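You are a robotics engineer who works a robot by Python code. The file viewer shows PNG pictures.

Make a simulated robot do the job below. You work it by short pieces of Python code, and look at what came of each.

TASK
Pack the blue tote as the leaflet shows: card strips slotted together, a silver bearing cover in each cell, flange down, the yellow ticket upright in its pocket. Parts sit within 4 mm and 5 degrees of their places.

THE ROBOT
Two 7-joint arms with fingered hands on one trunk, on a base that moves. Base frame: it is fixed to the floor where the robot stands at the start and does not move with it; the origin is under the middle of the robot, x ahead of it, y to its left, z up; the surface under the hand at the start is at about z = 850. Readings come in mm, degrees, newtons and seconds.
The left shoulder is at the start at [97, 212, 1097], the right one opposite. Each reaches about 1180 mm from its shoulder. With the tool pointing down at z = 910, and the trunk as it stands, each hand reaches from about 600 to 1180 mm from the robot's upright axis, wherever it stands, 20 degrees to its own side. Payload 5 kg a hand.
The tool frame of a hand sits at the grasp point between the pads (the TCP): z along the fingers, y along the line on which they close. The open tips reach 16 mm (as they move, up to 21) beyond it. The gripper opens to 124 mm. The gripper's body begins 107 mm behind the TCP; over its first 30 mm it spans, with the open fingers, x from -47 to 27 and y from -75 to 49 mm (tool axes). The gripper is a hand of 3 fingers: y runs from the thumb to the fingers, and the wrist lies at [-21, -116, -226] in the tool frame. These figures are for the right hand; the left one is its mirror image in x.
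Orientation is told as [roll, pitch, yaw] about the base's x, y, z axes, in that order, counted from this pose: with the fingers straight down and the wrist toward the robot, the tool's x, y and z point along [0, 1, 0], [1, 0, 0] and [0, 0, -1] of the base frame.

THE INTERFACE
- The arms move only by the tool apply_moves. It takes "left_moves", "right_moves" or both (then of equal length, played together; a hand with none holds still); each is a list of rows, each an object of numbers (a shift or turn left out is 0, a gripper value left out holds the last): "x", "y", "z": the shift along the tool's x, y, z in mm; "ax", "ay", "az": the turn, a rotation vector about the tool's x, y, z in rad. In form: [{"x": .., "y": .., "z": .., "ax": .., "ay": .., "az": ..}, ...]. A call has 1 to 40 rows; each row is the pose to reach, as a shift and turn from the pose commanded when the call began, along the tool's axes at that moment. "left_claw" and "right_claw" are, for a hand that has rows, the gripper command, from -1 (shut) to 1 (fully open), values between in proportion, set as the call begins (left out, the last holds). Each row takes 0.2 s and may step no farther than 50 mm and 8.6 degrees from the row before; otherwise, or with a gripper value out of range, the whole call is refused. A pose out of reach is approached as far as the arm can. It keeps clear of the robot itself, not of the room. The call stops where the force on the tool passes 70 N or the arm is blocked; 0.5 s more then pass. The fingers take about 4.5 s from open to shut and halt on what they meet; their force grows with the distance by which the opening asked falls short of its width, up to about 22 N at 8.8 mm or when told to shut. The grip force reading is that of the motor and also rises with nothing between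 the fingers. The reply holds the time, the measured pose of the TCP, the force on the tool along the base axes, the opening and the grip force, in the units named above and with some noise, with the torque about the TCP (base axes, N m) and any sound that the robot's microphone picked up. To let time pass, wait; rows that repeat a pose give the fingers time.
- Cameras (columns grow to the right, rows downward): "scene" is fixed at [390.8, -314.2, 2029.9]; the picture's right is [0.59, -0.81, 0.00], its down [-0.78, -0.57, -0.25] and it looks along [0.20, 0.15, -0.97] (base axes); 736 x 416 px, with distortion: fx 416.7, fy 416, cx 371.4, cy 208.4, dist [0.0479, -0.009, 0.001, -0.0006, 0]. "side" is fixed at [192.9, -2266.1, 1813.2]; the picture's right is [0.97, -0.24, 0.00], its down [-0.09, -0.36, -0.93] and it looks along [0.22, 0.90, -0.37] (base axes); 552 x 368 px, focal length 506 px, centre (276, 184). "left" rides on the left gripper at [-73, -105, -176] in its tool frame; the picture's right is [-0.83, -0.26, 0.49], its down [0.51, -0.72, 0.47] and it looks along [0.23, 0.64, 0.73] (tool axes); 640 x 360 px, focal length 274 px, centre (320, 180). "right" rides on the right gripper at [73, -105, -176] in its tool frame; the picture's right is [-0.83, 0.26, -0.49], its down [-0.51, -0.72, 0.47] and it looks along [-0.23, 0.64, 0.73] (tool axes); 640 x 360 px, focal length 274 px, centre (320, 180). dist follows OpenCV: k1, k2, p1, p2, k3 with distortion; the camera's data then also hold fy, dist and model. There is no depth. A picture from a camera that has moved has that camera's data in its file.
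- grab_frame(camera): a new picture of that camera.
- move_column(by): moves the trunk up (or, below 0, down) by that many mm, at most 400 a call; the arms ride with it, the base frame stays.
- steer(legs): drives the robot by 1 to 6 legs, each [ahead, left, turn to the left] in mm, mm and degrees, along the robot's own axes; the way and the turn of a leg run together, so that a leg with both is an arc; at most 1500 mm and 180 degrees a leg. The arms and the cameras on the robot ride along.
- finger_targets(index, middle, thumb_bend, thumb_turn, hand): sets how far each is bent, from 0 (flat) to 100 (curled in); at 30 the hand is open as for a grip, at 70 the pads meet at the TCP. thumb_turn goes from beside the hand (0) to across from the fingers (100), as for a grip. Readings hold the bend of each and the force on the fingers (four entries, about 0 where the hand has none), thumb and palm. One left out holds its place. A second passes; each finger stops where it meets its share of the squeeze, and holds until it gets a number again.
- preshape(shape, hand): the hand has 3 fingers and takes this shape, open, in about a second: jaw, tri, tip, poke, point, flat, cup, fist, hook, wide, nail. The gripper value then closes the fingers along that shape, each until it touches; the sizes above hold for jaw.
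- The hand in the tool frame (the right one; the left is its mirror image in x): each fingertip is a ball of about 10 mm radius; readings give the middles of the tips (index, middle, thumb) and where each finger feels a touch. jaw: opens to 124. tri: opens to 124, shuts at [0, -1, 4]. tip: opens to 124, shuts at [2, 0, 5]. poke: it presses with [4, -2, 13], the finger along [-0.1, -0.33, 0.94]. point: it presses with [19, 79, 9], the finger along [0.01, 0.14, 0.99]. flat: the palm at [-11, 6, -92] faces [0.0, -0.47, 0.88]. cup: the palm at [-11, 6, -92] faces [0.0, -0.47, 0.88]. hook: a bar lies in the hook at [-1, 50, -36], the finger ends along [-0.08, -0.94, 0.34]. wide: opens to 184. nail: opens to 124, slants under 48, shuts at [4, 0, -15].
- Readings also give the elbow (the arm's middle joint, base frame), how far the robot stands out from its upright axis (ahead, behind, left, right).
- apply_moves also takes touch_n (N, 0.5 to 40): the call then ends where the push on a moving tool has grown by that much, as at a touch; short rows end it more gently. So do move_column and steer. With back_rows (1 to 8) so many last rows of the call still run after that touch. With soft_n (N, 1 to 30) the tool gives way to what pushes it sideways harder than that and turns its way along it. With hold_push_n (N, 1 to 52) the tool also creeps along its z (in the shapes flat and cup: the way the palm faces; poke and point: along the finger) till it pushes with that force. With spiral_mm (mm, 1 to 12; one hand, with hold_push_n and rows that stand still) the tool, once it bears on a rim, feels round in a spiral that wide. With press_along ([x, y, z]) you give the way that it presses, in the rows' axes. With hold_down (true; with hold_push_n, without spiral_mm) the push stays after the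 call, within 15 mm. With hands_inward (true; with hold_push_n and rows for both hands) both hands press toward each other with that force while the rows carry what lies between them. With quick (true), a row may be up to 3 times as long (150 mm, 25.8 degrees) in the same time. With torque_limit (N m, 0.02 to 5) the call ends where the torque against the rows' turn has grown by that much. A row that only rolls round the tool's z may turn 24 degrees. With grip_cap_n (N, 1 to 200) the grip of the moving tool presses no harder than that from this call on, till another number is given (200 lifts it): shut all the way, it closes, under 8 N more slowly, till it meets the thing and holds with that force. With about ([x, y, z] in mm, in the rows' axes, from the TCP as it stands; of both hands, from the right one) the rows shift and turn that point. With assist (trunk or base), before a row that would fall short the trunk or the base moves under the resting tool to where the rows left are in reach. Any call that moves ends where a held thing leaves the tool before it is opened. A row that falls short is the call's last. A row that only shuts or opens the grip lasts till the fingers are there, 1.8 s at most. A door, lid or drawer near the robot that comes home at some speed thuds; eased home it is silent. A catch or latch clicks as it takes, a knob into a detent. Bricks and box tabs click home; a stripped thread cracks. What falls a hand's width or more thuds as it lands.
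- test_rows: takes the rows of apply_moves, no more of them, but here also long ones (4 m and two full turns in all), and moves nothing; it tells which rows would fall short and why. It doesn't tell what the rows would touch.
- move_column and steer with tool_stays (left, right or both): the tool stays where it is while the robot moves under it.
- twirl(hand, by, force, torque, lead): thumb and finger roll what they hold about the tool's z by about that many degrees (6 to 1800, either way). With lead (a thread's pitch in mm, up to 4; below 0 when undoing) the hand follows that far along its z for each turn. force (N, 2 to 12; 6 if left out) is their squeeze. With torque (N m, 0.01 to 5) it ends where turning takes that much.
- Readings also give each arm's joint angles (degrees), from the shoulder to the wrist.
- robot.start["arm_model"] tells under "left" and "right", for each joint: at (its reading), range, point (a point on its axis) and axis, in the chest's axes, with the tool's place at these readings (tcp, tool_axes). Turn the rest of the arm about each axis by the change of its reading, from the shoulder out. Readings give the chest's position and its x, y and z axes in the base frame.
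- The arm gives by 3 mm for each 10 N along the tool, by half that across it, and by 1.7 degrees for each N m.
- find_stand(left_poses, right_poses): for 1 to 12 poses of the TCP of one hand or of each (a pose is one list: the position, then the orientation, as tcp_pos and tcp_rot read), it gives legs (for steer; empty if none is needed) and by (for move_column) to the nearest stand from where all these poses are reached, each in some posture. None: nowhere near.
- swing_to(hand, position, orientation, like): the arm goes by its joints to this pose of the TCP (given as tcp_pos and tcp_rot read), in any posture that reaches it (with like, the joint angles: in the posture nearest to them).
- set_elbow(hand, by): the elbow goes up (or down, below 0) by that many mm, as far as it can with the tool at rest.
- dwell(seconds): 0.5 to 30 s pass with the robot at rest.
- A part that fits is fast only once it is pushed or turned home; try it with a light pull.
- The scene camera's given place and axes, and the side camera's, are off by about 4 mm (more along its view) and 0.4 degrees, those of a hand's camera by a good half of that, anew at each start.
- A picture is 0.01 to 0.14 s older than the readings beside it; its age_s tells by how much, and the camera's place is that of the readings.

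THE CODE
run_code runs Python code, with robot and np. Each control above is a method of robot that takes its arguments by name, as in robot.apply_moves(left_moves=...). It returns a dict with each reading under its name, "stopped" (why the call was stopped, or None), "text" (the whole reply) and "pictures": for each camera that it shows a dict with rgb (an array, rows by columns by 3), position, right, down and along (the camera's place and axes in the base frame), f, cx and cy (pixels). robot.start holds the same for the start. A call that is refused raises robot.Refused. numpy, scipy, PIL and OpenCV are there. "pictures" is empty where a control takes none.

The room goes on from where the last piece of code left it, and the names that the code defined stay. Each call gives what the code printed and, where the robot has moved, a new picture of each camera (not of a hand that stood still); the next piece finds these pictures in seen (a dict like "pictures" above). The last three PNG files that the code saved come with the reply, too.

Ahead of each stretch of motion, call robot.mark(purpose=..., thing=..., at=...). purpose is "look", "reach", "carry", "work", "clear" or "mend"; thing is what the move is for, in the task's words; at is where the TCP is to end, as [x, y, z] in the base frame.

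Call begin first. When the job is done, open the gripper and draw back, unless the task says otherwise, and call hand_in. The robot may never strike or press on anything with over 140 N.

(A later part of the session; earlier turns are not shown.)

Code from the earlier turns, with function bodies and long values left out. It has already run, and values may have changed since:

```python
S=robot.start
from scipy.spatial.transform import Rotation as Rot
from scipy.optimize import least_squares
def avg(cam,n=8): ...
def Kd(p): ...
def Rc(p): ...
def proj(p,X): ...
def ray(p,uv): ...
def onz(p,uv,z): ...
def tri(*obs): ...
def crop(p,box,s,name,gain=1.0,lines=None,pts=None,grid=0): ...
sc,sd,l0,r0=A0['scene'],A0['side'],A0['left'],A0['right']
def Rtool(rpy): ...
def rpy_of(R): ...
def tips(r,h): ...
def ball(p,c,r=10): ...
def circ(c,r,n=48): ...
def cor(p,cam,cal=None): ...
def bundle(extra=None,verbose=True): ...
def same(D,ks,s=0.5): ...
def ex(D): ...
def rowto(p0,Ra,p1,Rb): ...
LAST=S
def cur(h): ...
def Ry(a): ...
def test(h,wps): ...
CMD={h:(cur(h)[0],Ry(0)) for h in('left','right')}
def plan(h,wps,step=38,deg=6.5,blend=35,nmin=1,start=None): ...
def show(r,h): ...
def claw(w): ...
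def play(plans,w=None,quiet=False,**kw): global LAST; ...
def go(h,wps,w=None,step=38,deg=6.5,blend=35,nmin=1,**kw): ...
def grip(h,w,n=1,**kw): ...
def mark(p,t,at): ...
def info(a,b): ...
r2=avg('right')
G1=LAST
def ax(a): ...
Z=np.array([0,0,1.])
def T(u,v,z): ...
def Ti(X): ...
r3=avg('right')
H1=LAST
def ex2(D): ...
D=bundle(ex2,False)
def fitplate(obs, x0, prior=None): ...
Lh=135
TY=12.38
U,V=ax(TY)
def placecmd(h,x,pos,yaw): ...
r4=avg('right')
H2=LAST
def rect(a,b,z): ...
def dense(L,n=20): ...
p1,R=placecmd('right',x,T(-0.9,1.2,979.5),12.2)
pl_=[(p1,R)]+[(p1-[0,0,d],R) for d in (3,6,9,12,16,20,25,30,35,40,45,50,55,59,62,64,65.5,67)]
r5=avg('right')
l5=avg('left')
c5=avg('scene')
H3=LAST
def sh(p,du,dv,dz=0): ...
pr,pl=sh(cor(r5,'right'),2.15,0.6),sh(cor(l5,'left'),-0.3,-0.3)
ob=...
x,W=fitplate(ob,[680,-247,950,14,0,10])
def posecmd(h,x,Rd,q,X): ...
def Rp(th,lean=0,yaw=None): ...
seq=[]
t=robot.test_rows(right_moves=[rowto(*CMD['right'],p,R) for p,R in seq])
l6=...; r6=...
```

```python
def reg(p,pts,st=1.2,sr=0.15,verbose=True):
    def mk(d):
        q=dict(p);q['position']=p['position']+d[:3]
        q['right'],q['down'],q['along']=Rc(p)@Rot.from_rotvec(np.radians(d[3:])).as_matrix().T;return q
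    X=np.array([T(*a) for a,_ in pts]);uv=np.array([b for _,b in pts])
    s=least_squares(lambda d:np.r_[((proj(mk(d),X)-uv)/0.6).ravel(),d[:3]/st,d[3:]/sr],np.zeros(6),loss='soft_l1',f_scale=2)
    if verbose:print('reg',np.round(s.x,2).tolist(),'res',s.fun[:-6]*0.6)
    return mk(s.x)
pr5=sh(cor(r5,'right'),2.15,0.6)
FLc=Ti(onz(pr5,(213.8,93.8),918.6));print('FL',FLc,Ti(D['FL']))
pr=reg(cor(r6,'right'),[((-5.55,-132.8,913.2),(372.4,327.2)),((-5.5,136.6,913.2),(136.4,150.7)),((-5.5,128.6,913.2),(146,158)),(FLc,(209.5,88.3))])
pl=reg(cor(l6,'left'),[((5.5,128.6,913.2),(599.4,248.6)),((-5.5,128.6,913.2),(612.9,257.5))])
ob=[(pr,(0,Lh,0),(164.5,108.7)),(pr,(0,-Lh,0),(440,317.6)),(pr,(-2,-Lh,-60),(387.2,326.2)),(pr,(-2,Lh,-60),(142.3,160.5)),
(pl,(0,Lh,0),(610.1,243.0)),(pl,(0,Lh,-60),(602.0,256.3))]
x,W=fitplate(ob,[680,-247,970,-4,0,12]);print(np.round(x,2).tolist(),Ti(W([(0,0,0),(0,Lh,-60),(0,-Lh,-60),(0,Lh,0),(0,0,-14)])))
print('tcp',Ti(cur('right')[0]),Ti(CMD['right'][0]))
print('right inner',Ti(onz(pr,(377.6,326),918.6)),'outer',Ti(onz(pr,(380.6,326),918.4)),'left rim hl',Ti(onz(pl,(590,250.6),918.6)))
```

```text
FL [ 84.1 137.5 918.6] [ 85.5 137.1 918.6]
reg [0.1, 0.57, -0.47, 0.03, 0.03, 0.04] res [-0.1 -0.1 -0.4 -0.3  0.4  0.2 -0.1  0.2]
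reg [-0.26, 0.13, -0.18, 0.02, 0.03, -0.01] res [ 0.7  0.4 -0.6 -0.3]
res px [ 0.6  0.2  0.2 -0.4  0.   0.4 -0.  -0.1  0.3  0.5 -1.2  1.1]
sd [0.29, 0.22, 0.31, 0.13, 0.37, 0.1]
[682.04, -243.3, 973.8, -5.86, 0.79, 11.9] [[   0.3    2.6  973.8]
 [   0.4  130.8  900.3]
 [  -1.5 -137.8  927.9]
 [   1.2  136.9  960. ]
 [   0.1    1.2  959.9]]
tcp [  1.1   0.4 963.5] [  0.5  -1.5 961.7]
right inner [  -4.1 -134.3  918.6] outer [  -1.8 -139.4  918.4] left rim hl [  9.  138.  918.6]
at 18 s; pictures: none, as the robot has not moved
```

```python
CMD['right']=(CMD['right'][0]+[0,1,1.5],CMD['right'][1])
seq=[posecmd('right',x,Rp(th,0.4),(0,-Lh,-60),T(0,vc,zc)) for th,zc,vc in ((-5.2,926.5,-135.8),(-4.2,924,-134.8),(-3.2,921.5,-134.5),(-2.2,918.5,-134.4),(-1.2,915,-134.5),(-0.4,911,-134.6),(0,907,-134.6),(0,903,-134.6),(0,900,-134.6))]
mark('mend','long card strip',seq[-1][0])
r=play({'right':seq},touch_n=3)
r7=avg('right');l7=avg('left');H5=LAST
crop(r7,(110,80,230,215),8,'a.png',1.7,grid=10)
crop(r7,(330,250,470,360),9,'b.png',1.6,grid=10)
crop(l7,(560,190,640,290),11,'c.png',1.8,grid=10)
```

```text
right t 19.7 stop None pos [683.9, -248.0, 949.0] rot [-7.9, -3.4, 16.2] F [0.2, -0.4, 0.0] T [0.0, -0.02, 0.0] w 0.1 gf 21.9 ff [11.0, 8.0, 0.1, 0.0, 19.2, 0.0] tips [[8.0, 6.5, 3.8], [-16.2, 5.8, 3.4], [-0.9, -11.8, 2.9]] J [4.2, 128.3, 29.1, 127.8, 67.7, -42.8, 61.5] elb [284.7, -575.9, 1345.9] cmd [ 683.5 -247.2  949.1]
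    right_touch [[9.1, 0.2, 4.0], [-14.4, -0.7, 4.4], [0.2, -2.9, 2.8]]
    right joints allow a turn about the tool's z of [120.0, -210.0]
at 20 s; pictures: scene, right, side, a.png, b.png, c.png
```

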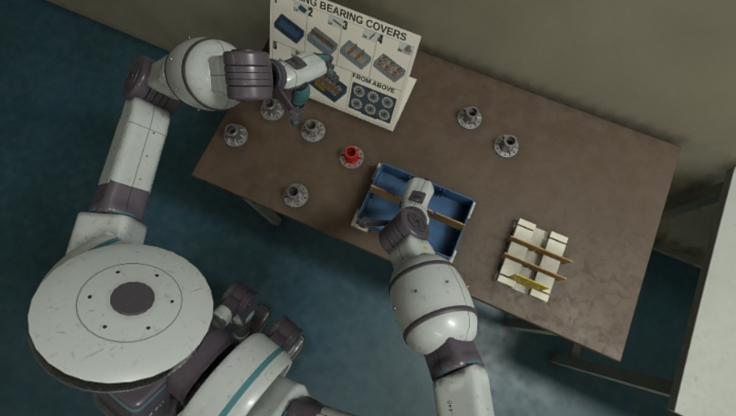

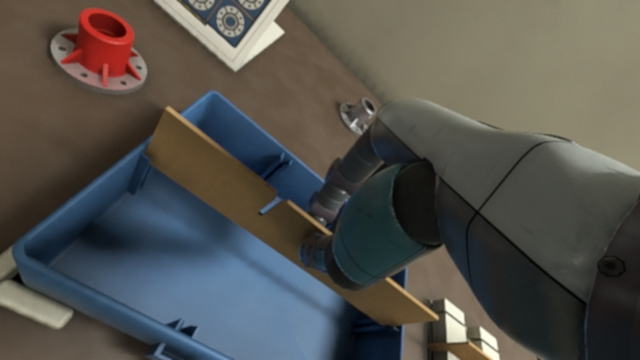

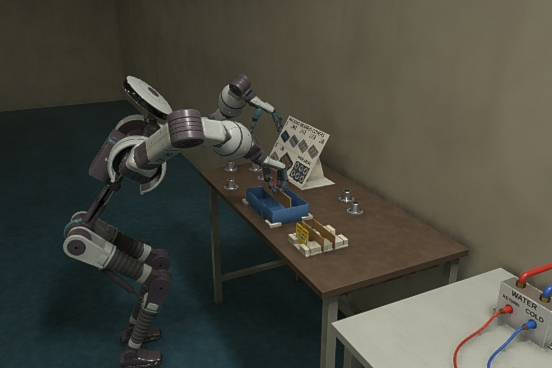

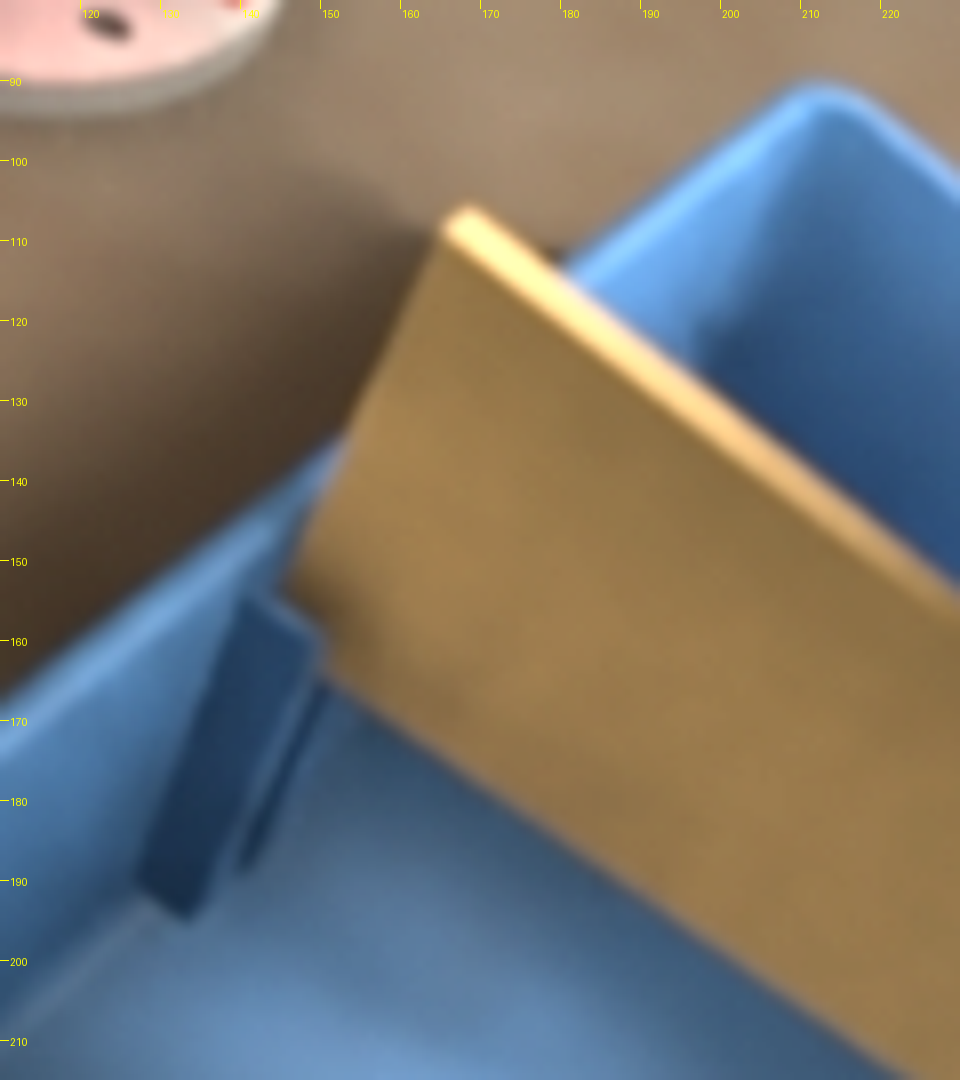

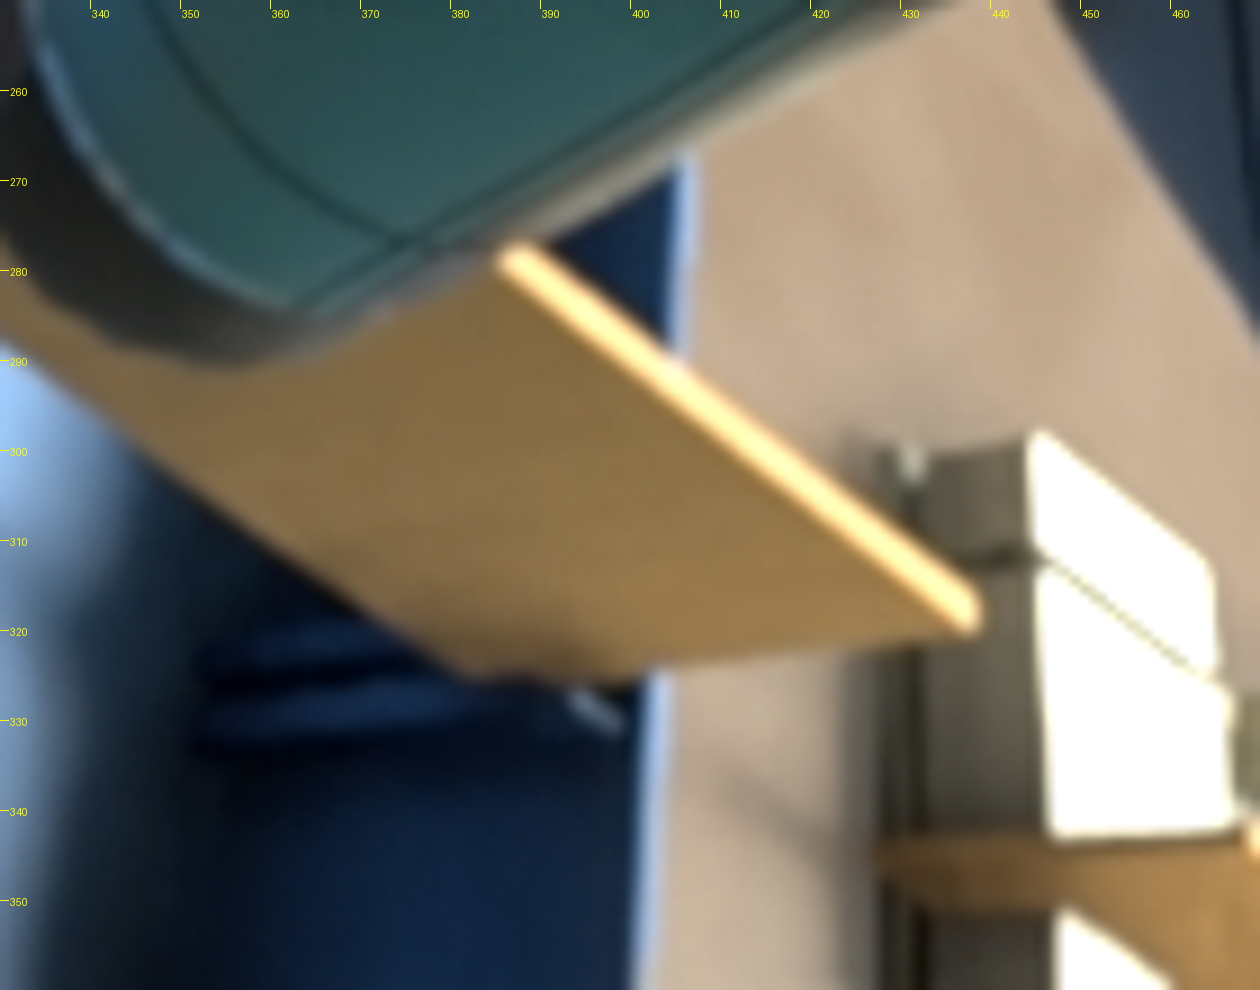

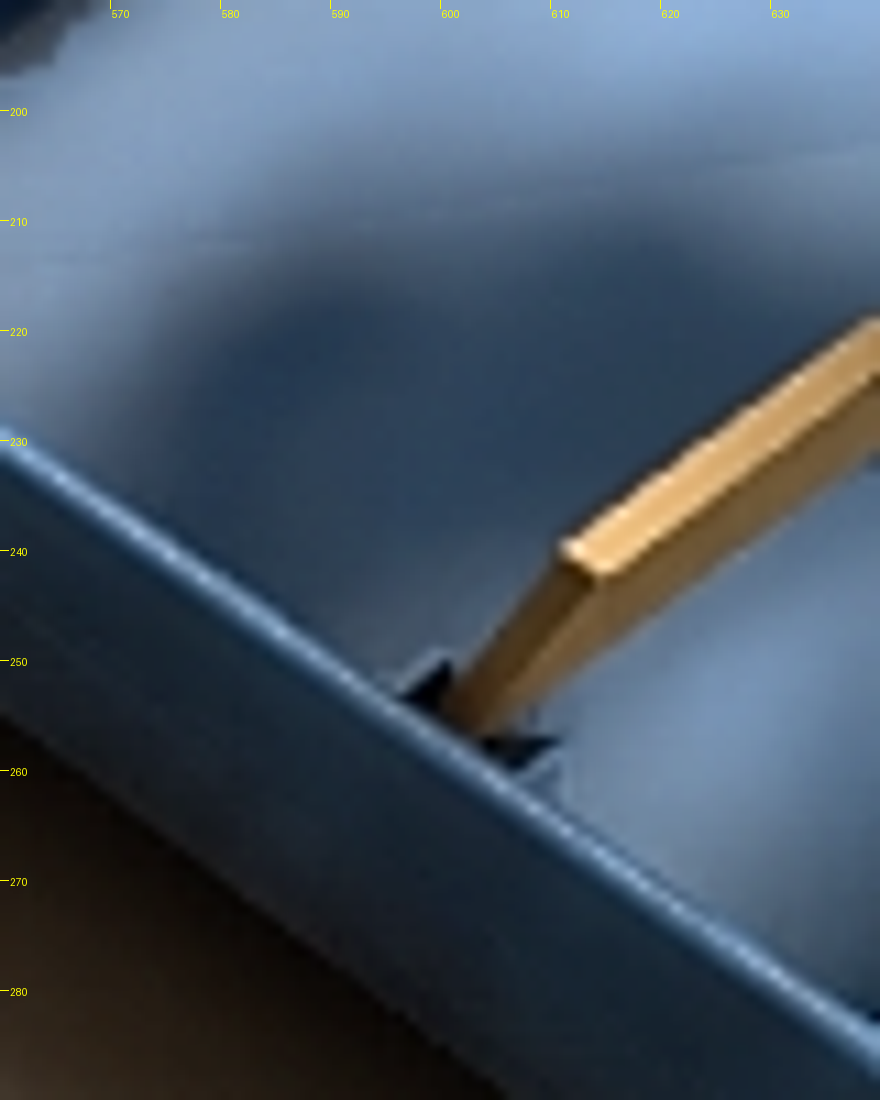

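```python
p1,R=CMD['right'];R=Rot.from_rotvec(np.radians(-0.6)*U).as_matrix()@R
mark('carry','long card strip',p1-[0,0,47])
r=play({'right':[(p1-[0,0,d],R) for d in (4,9,14,19,24,29,34,38,41.5,44,46,47.5,49,50)]},touch_n=5)
r8=avg('right');l8=avg('left')
crop(r8,(110,60,250,200),7,'a.png',1.7,grid=10)
crop(r8,(330,250,470,360),7,'b.png',1.6,grid=10)
```

```text
right t 23.2 stop stopped in row 14 (right hand): the force on the tool changed by as much as was asked; the commanded pose now lies on the row's line, as far along as the tool got pos [683.8, -247.7, 902.2] rot [-8.4, -3.6, 16.3] F [0.0, -0.1, 1.0] T [0.01, -0.03, 0.03] w 0.1 gf 22.0 ff [11.1, 8.4, 0.0, 0.1, 19.7, 0.0] tips [[8.0, 6.5, 3.8], [-16.2, 5.8, 3.4], [-0.9, -11.8, 2.9]] J [-1.6, 127.7, 29.2, 128.7, 58.2, -42.9, 67.8] elb [306.8, -581.3, 1323.1] cmd [ 683.8 -247.7  902.2]
    right_touch [[9.1, -0.1, 3.5], [-14.8, -1.3, 3.8], [-0.2, -4.9, 3.0]]
    right joints allow a turn about the tool's z of [120.0, -20.0]
    stopped in row 14 (right hand) the force on the tool changed by as much as was asked; the commanded pose now lies on the row's line, as far along as the tool got
at 23 s; pictures: scene, right, side, a.png, b.png
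```

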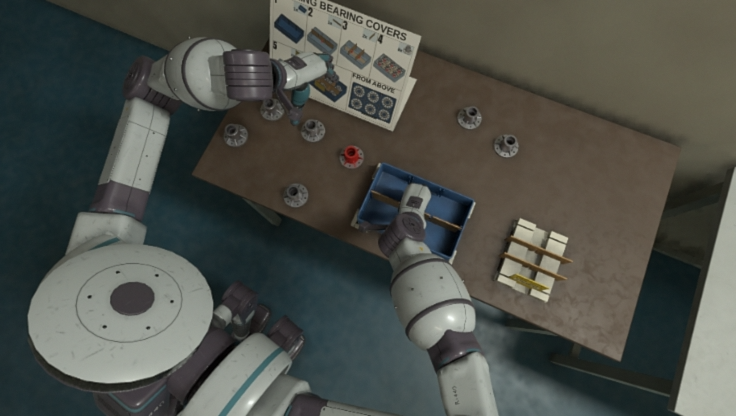

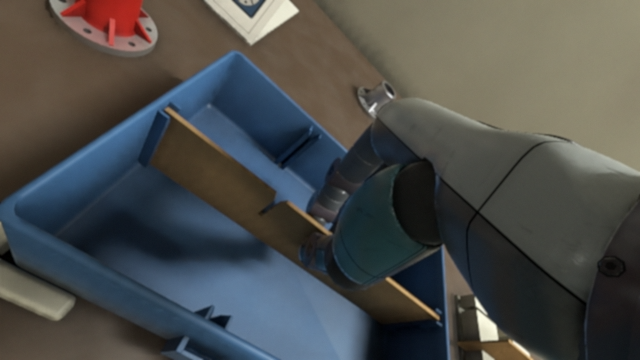

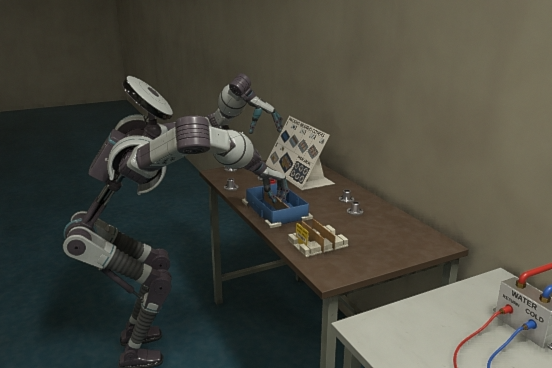

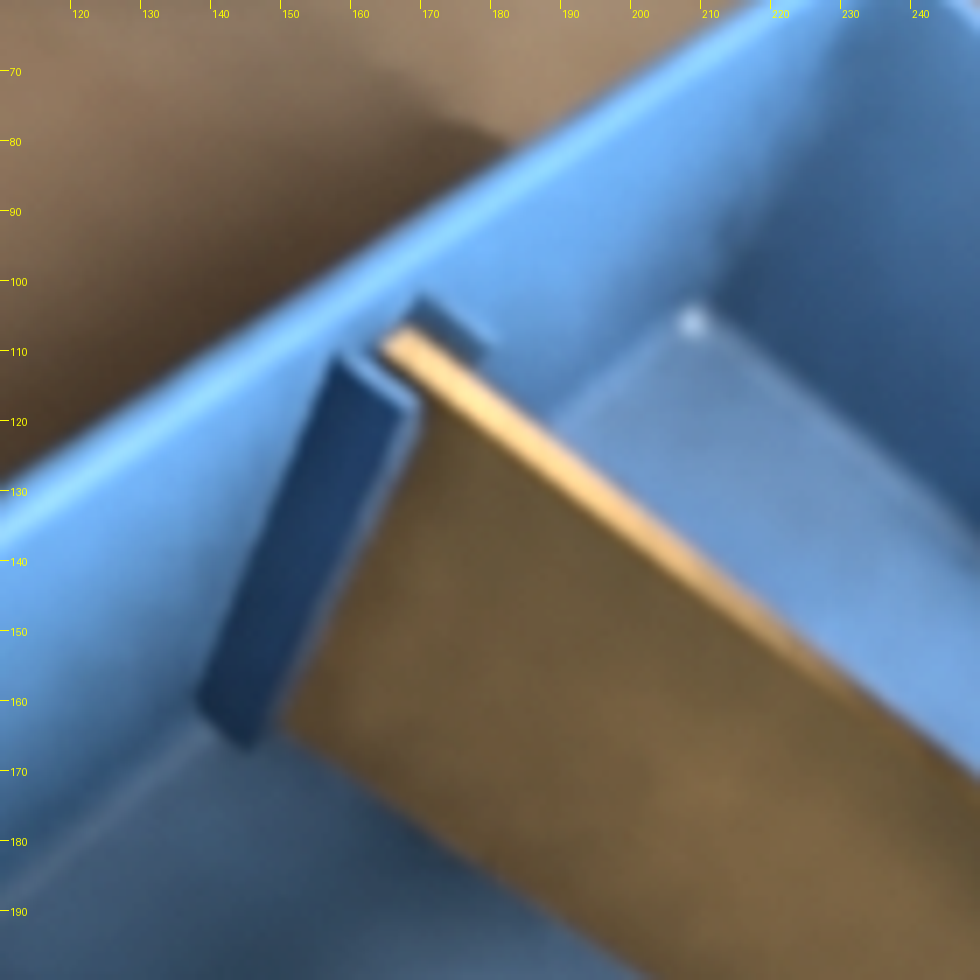

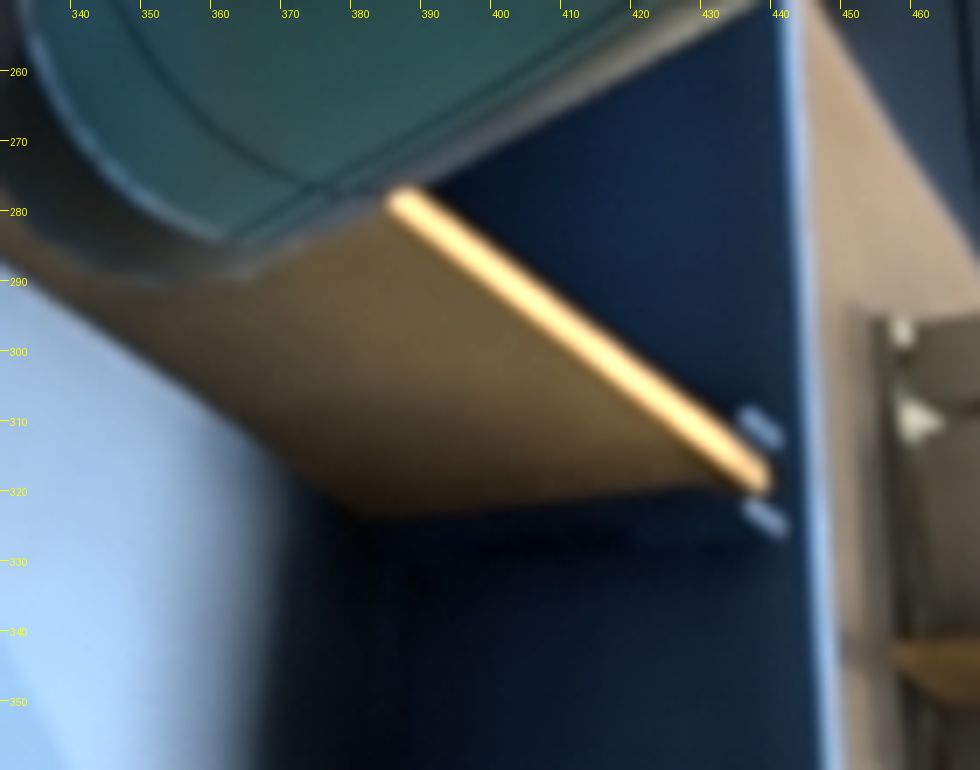

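```python
c=CMD['right'][0]
mark('clear','long card strip',c+[0,0,60])
r=grip('right',22,quiet=True)
m1=np.array([791.4,-580.2,903.0])
mark('reach','first short card strip',m1)
r=go('right',[((c[0],c[1],985),[-6,-2.5,16],(45,50)),((m1[0],m1[1],985),14,(60,35)),((m1[0],m1[1],932),14)],step=36)
r9=avg('right');p=cor(r9,'right')
crop(p,(150,130,450,360),4.5,'a.png',1.3,grid=10,pts=[D[k] for k in('S1L','S1R','S2L','S2R','TkL','TkR')])
for v in (45.5,-45.5):
    test('right',[(m1,14),(m1+[0,0,100],14),(T(0,v,1005),105),(T(0,v,970),105),(T(0,v,935),105),(T(0,v,900),105)])
```

```text
right t 28.3 stop None pos [790.8, -581.9, 932.8] rot [-0.3, 0.2, 13.9] F [0.2, -0.6, -0.8] T [-0.01, 0.01, 0.0] w 21.8 gf 0.0 ff [0.0, 0.0, 0.0, 0.0, 0.1, 0.0] tips [[8.2, 20.0, 4.6], [-14.9, 21.2, 5.3], [-0.4, -21.7, 3.7]] J [-4.1, 112.1, 29.6, 86.0, 113.6, -43.0, -9.8] elb [243.8, -650.1, 1224.8] cmd [ 791.4 -580.2  932. ]
    right joints allow a turn about the tool's z of [190.0, -140.0]
every row is in reach
right fingertips at the last pose, as now bent (base frame): [[659.0, -183.0, 895.0], [683.0, -176.0, 895.0], [679.0, -222.0, 896.0]]
every row is in reach
right fingertips at the last pose, as now bent (base frame): [[678.0, -272.0, 894.0], [702.0, -265.0, 894.0], [698.0, -311.0, 895.0]]
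at 28 s; pictures: scene, right, side, a.png
```

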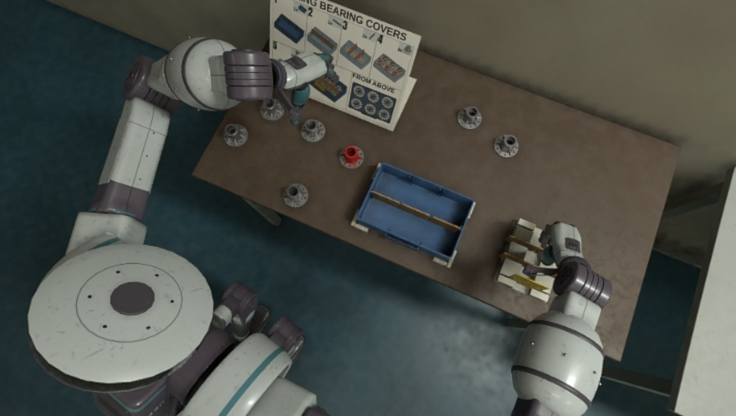

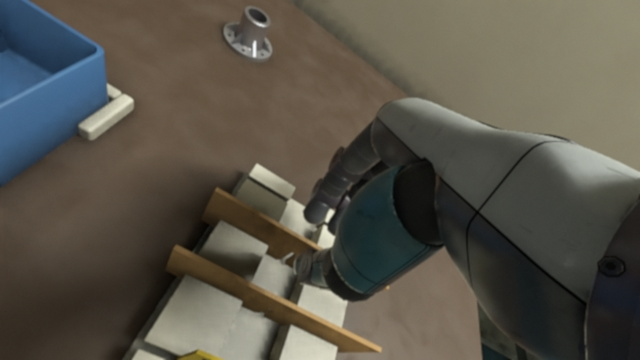

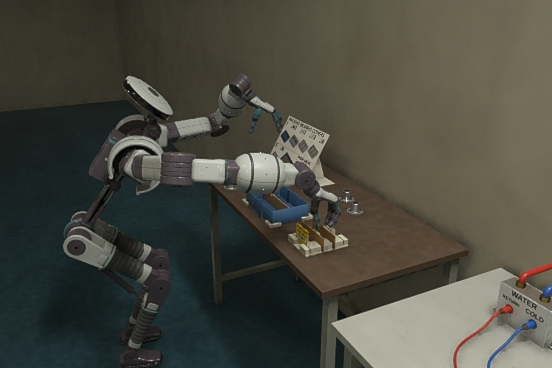

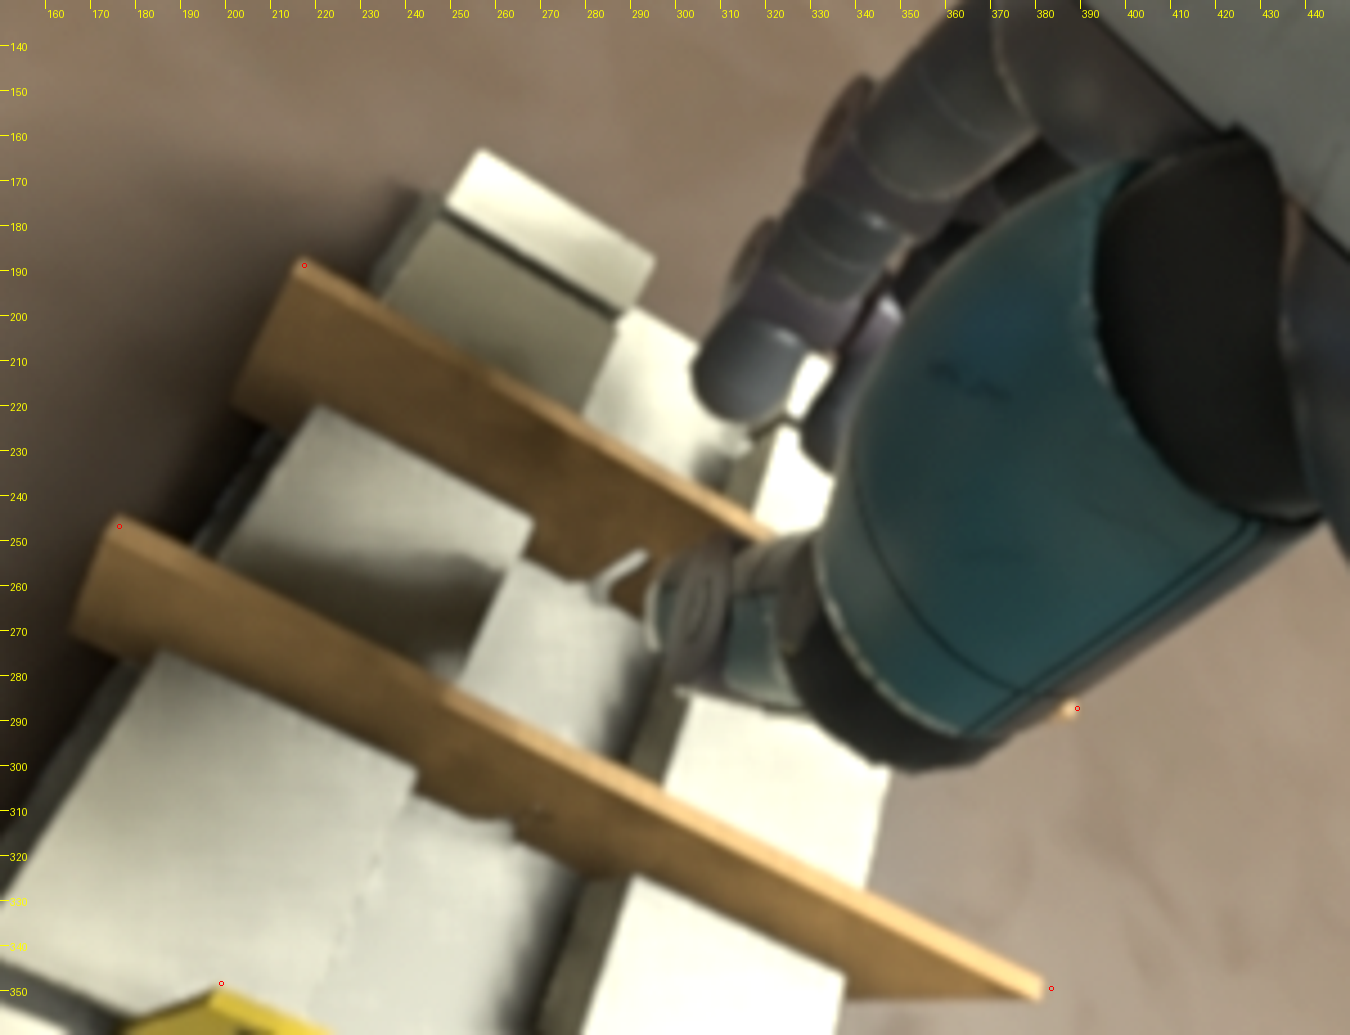

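```python
r=go('right',[(m1+[0.6,1.6,-1],14)],step=12)
r=grip('right',0,n=2)
r10=avg('right',4);G2=LAST
assert r['right_gripper_force']>15 and min(r['right_finger forces'][:2])>3
c=CMD['right'][0]
mark('carry','first short card strip',T(0,45.5,901))
r=go('right',[((c[0],c[1],1010),14,(35,55)),(T(0,46.5,1005),[0,-2,104.6],(50,20)),(T(0,46.5,973),[0,-2,104.6])],step=32,deg=6.5)
r11=avg('right');l11=avg('left');c11=avg('scene');H6=LAST
crop(r11,(170,130,430,330),5.5,'a.png',1.6,grid=10)
crop(l11,(550,110,640,230),9,'b.png',1.6,grid=10)
crop(c11,(345,155,485,275),8,'c.png',1.5,grid=10)
```

```text
right t 29.8 stop None pos [792.2, -579.6, 903.0] rot [-0.3, 0.2, 13.9] F [0.3, 0.9, 0.2] T [-0.01, -0.01, -0.02] w 21.8 gf 0.0 ff [0.0, 0.0, 0.0, 0.0, 0.0, 0.0] tips [[8.2, 20.0, 4.6], [-14.9, 21.2, 5.3], [-0.4, -21.7, 3.7]] J [-6.8, 112.1, 29.4, 86.3, 113.3, -40.0, -9.8] elb [250.6, -649.0, 1221.4] cmd [ 792.  -578.6  902. ]
    right joints allow a turn about the tool's z of [190.0, -140.0]
right t 31.3 stop None pos [792.1, -579.6, 902.8] rot [-0.3, 0.2, 13.9] F [-1.0, -0.1, 0.6] T [0.01, 0.0, -0.03] w 0.2 gf 21.8 ff [13.6, 5.5, 0.0, 0.1, 19.3, 0.1] tips [[9.5, 8.9, 5.5], [-15.0, 9.7, 3.2], [-0.8, -8.9, 4.0]] J [-6.8, 112.1, 29.4, 86.4, 113.2, -39.9, -9.7] elb [250.6, -649.0, 1221.4] cmd [ 792.  -578.6  902. ]
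    left_mean force [-0.03, -0.01, -0.18]
    right_mean force [-0.07, 0.02, 0.26]
    right_touch [[9.5, 2.2, 4.7], [-14.6, 2.8, 4.0], [0.4, -1.5, 4.6]]
    right joints allow a turn about the tool's z of [190.0, -140.0]
right t 36.2 stop None pos [672.1, -202.0, 971.7] rot [0.3, -1.8, 104.3] F [0.3, 1.1, -0.2] T [-0.03, -0.02, -0.01] w 0.2 gf 22.9 ff [15.0, 6.6, 0.1, 0.1, 21.7, 0.0] tips [[6.7, 9.1, 4.8], [-16.5, 8.6, 4.5], [-0.5, -7.9, 3.5]] J [-21.2, 127.4, 56.4, 100.7, 145.9, -66.6, -74.5] elb [369.9, -575.3, 1254.0] cmd [ 672.3 -200.5  973. ]
    right_touch [[7.3, 2.2, 5.5], [-16.2, 2.5, 4.2], [-0.8, -0.9, 3.6]]
    right joints allow a turn about the tool's z of [80.0, -120.0]
at 36 s; pictures: scene, right, side, a.png, b.png, c.png
```

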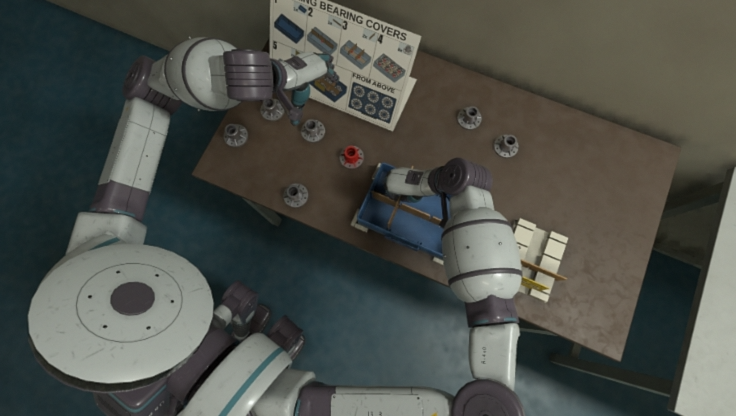

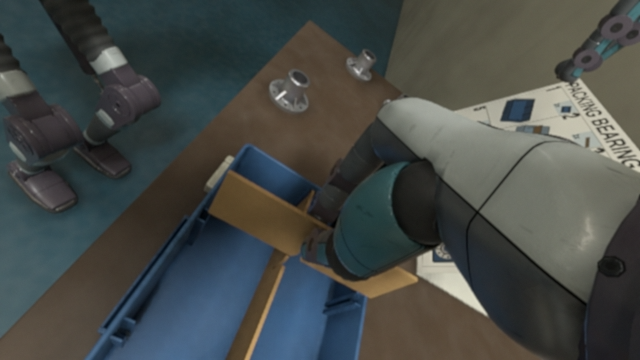

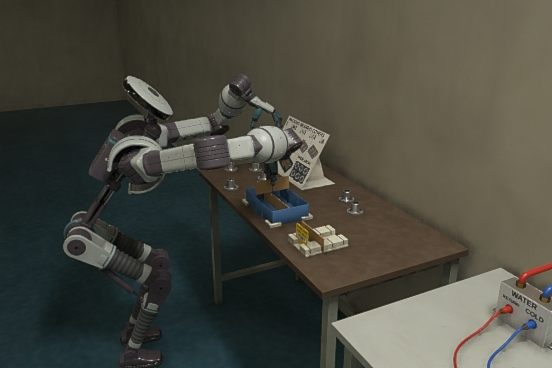

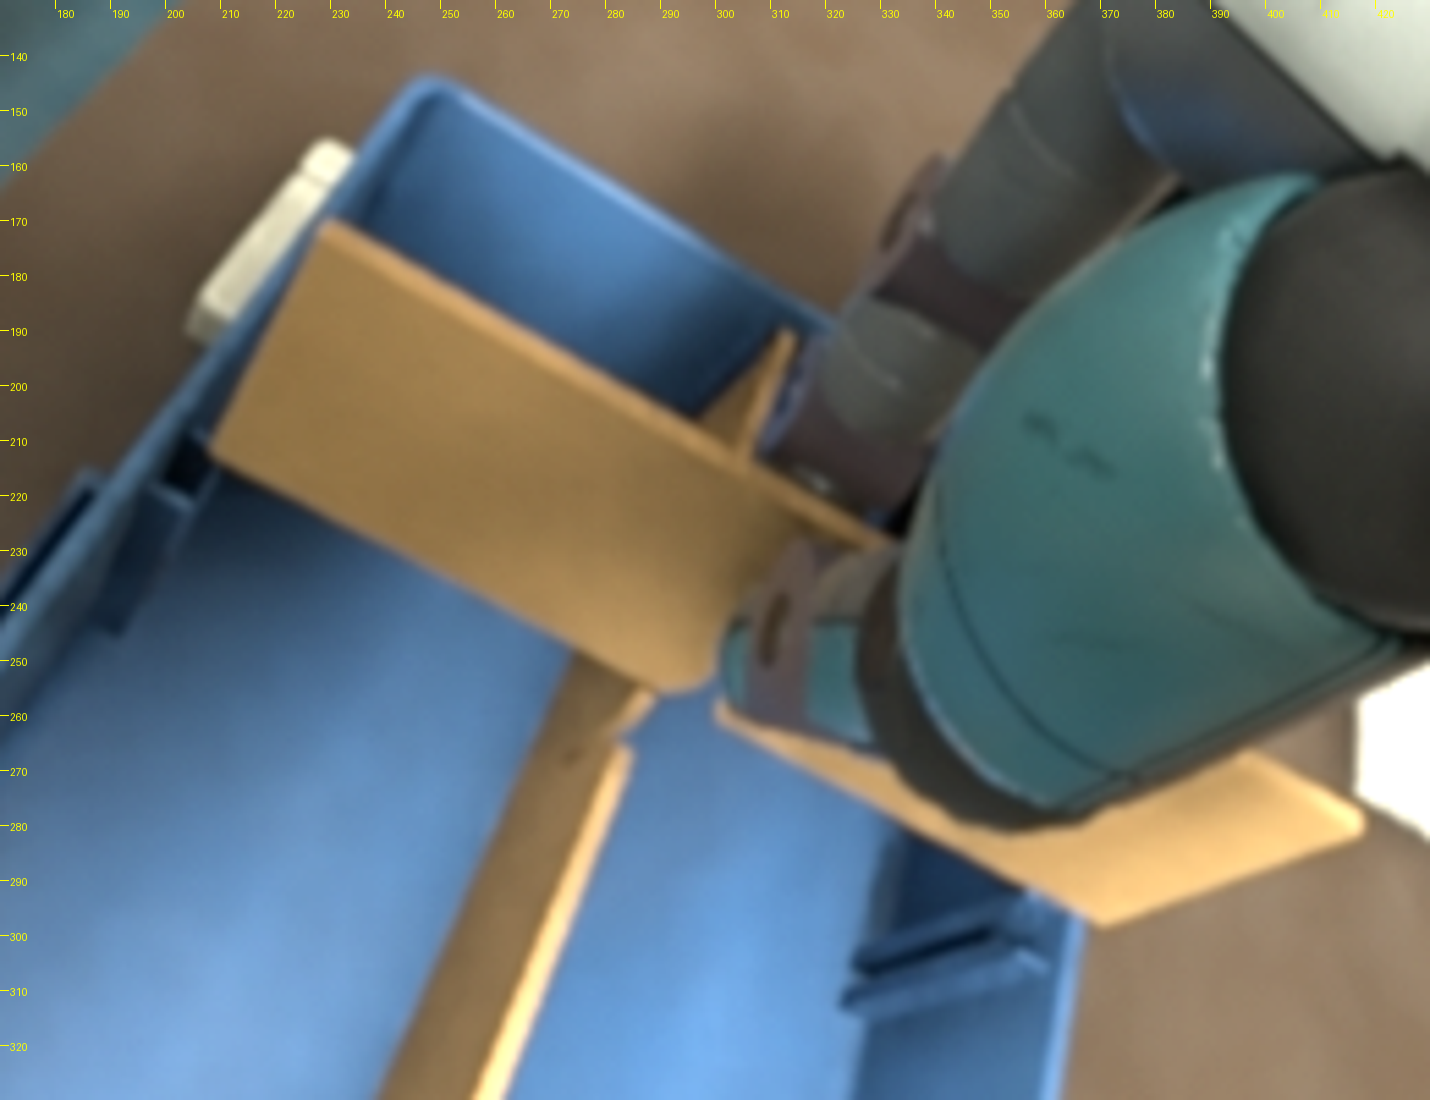

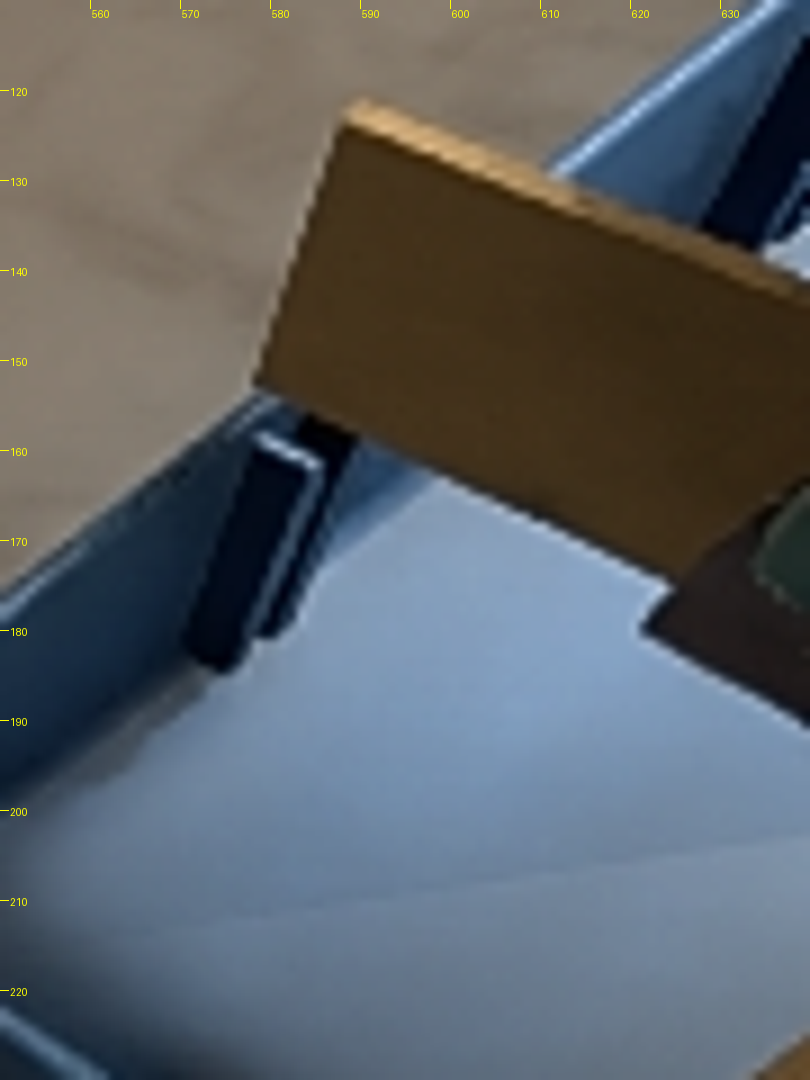

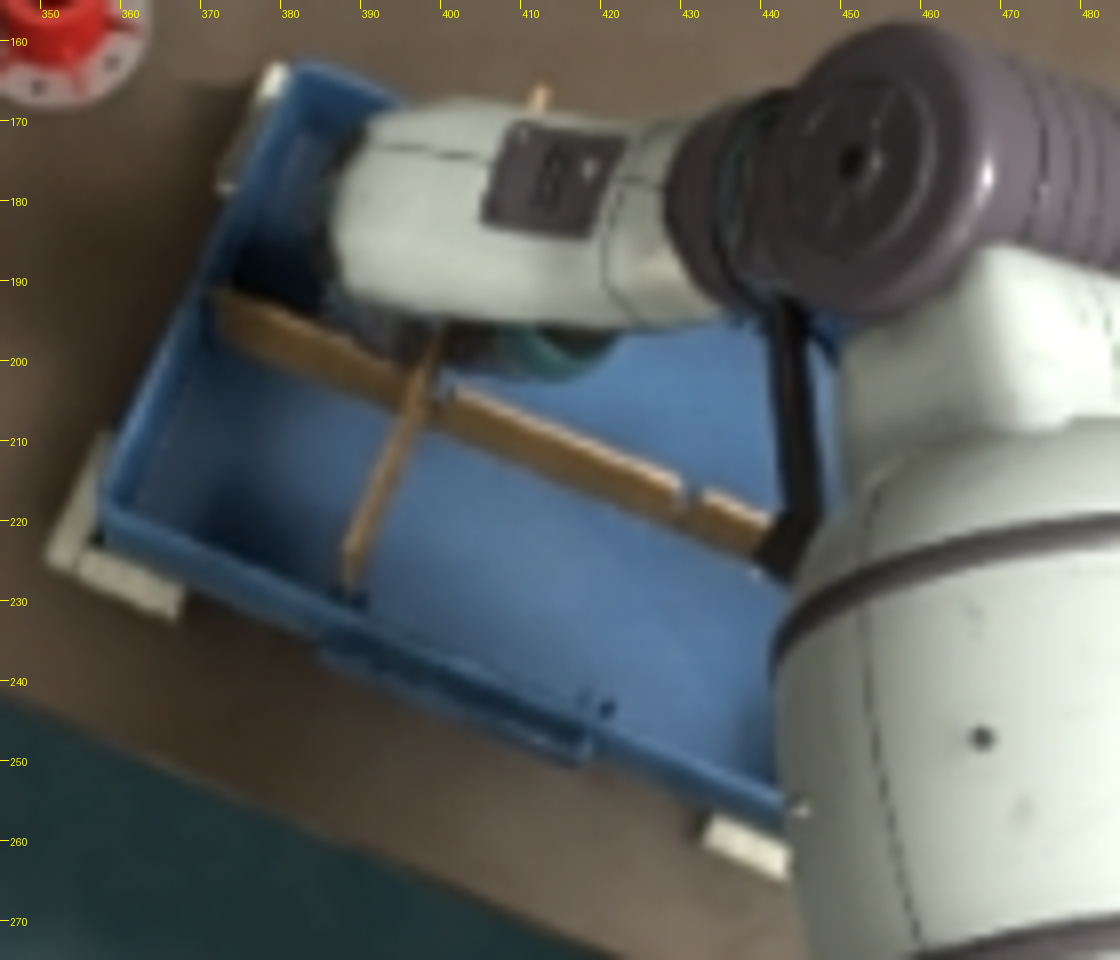

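```python
pr=reg(cor(r11,'right'),[((-86.5,40,913.2),(196.5,217.8)),((-78.5,40,913.2),(204.5,222)),((82.5,40,913.2),(357.5,304.7)),((82.5,51,913.2),(359.5,294)),((0,135.2,913),(313.5,189.7)),((-86.3,136.6,918.6),(247.6,144.2))])
pl=reg(cor(l11,'left'),[((86.5,51,913.2),(578.5,158.2)),((78.5,51,913.2),(585.7,161.6))])
Ls=85
ob=[(pr,(0,Ls,0),(229,170.4)),(pr,(0,-Ls,0),(418,279.6)),(pr,(-2,-Ls,-60),(370.8,298.6)),(pr,(-2,Ls,-60),(207.3,212.2)),
(pl,(0,-Ls,0),(589,122)),(pl,(2,-Ls,-60),(577.7,152.8))]
x,W=fitplate(ob,[672,-200,983,0,0,102]);print(np.round(x,2).tolist(),Ti(W([(0,0,0),(0,Ls,-60),(0,-Ls,-60),(0,Ls,0),(0,-Ls,0),(0,0,-15)])))
print('tcp',Ti(cur('right')[0]),Ti(CMD['right'][0]))
pc=cor(c11,'scene');print(proj(pc,W([(0,Ls,0),(0,-Ls,0),(0,Ls,-60)])))
def ribs():
    L=[]
    for s in(1,-1):
        for v in(40,51,-40,-51):L.append(np.array([T(s*86.5,v,913.2),T(s*78.5,v,913.2)]))
        for u in(5.5,-5.5):L.append(np.array([T(u,s*136.5,913.2),T(u,s*128.5,913.2)]))
    return L
TL=lambda:ribs()+[dense(rect(86.5,136.5,918.6))]
crop(pr,(80,190,240,360),7,'a.png',2,grid=10,lines=TL())
crop(pr,(250,240,400,360),8,'b.png',1.8,grid=10,lines=TL(),pts=[T(0,45.5,913)])
crop(pl,(500,100,640,280),6,'c.png',1.8,grid=10,lines=TL())
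```

```text
reg [1.67, 0.81, -0.77, 0.04, -0.07, -0.07] res [-0.6 -0.   0.2  0.5 -0.1 -0.2 -0.2 -0.5  0.3  0.3  1.4  0.2]
reg [-0.41, 0.24, -0.28, 0.04, 0.06, -0.01] res [ 0.  -0.  -0.   0.2]
res px [ 0.2  0.2 -0.5 -0.4 -0.3 -0.2  0.1  0.  -0.1 -0.8  0.2 -0.3]
sd [0.34, 0.45, 0.65, 0.35, 0.41, 0.28]
[675.67, -196.69, 983.28, -0.05, 1.83, 103.29] [[  4.1  49.5 983.3]
 [-80.8  46.2 923.2]
 [ 89.2  48.9 923.4]
 [-80.9  48.1 983.2]
 [ 89.1  50.8 983.4]
 [  4.1  49.  968.3]]
tcp [ -0.5  45.1 971.7] [  0.   46.5 973. ]
[[388.4 223.4]
 [412.6 165.8]
 [388.3 228.2]]
at 36 s; pictures: a.png, b.png, c.png
```

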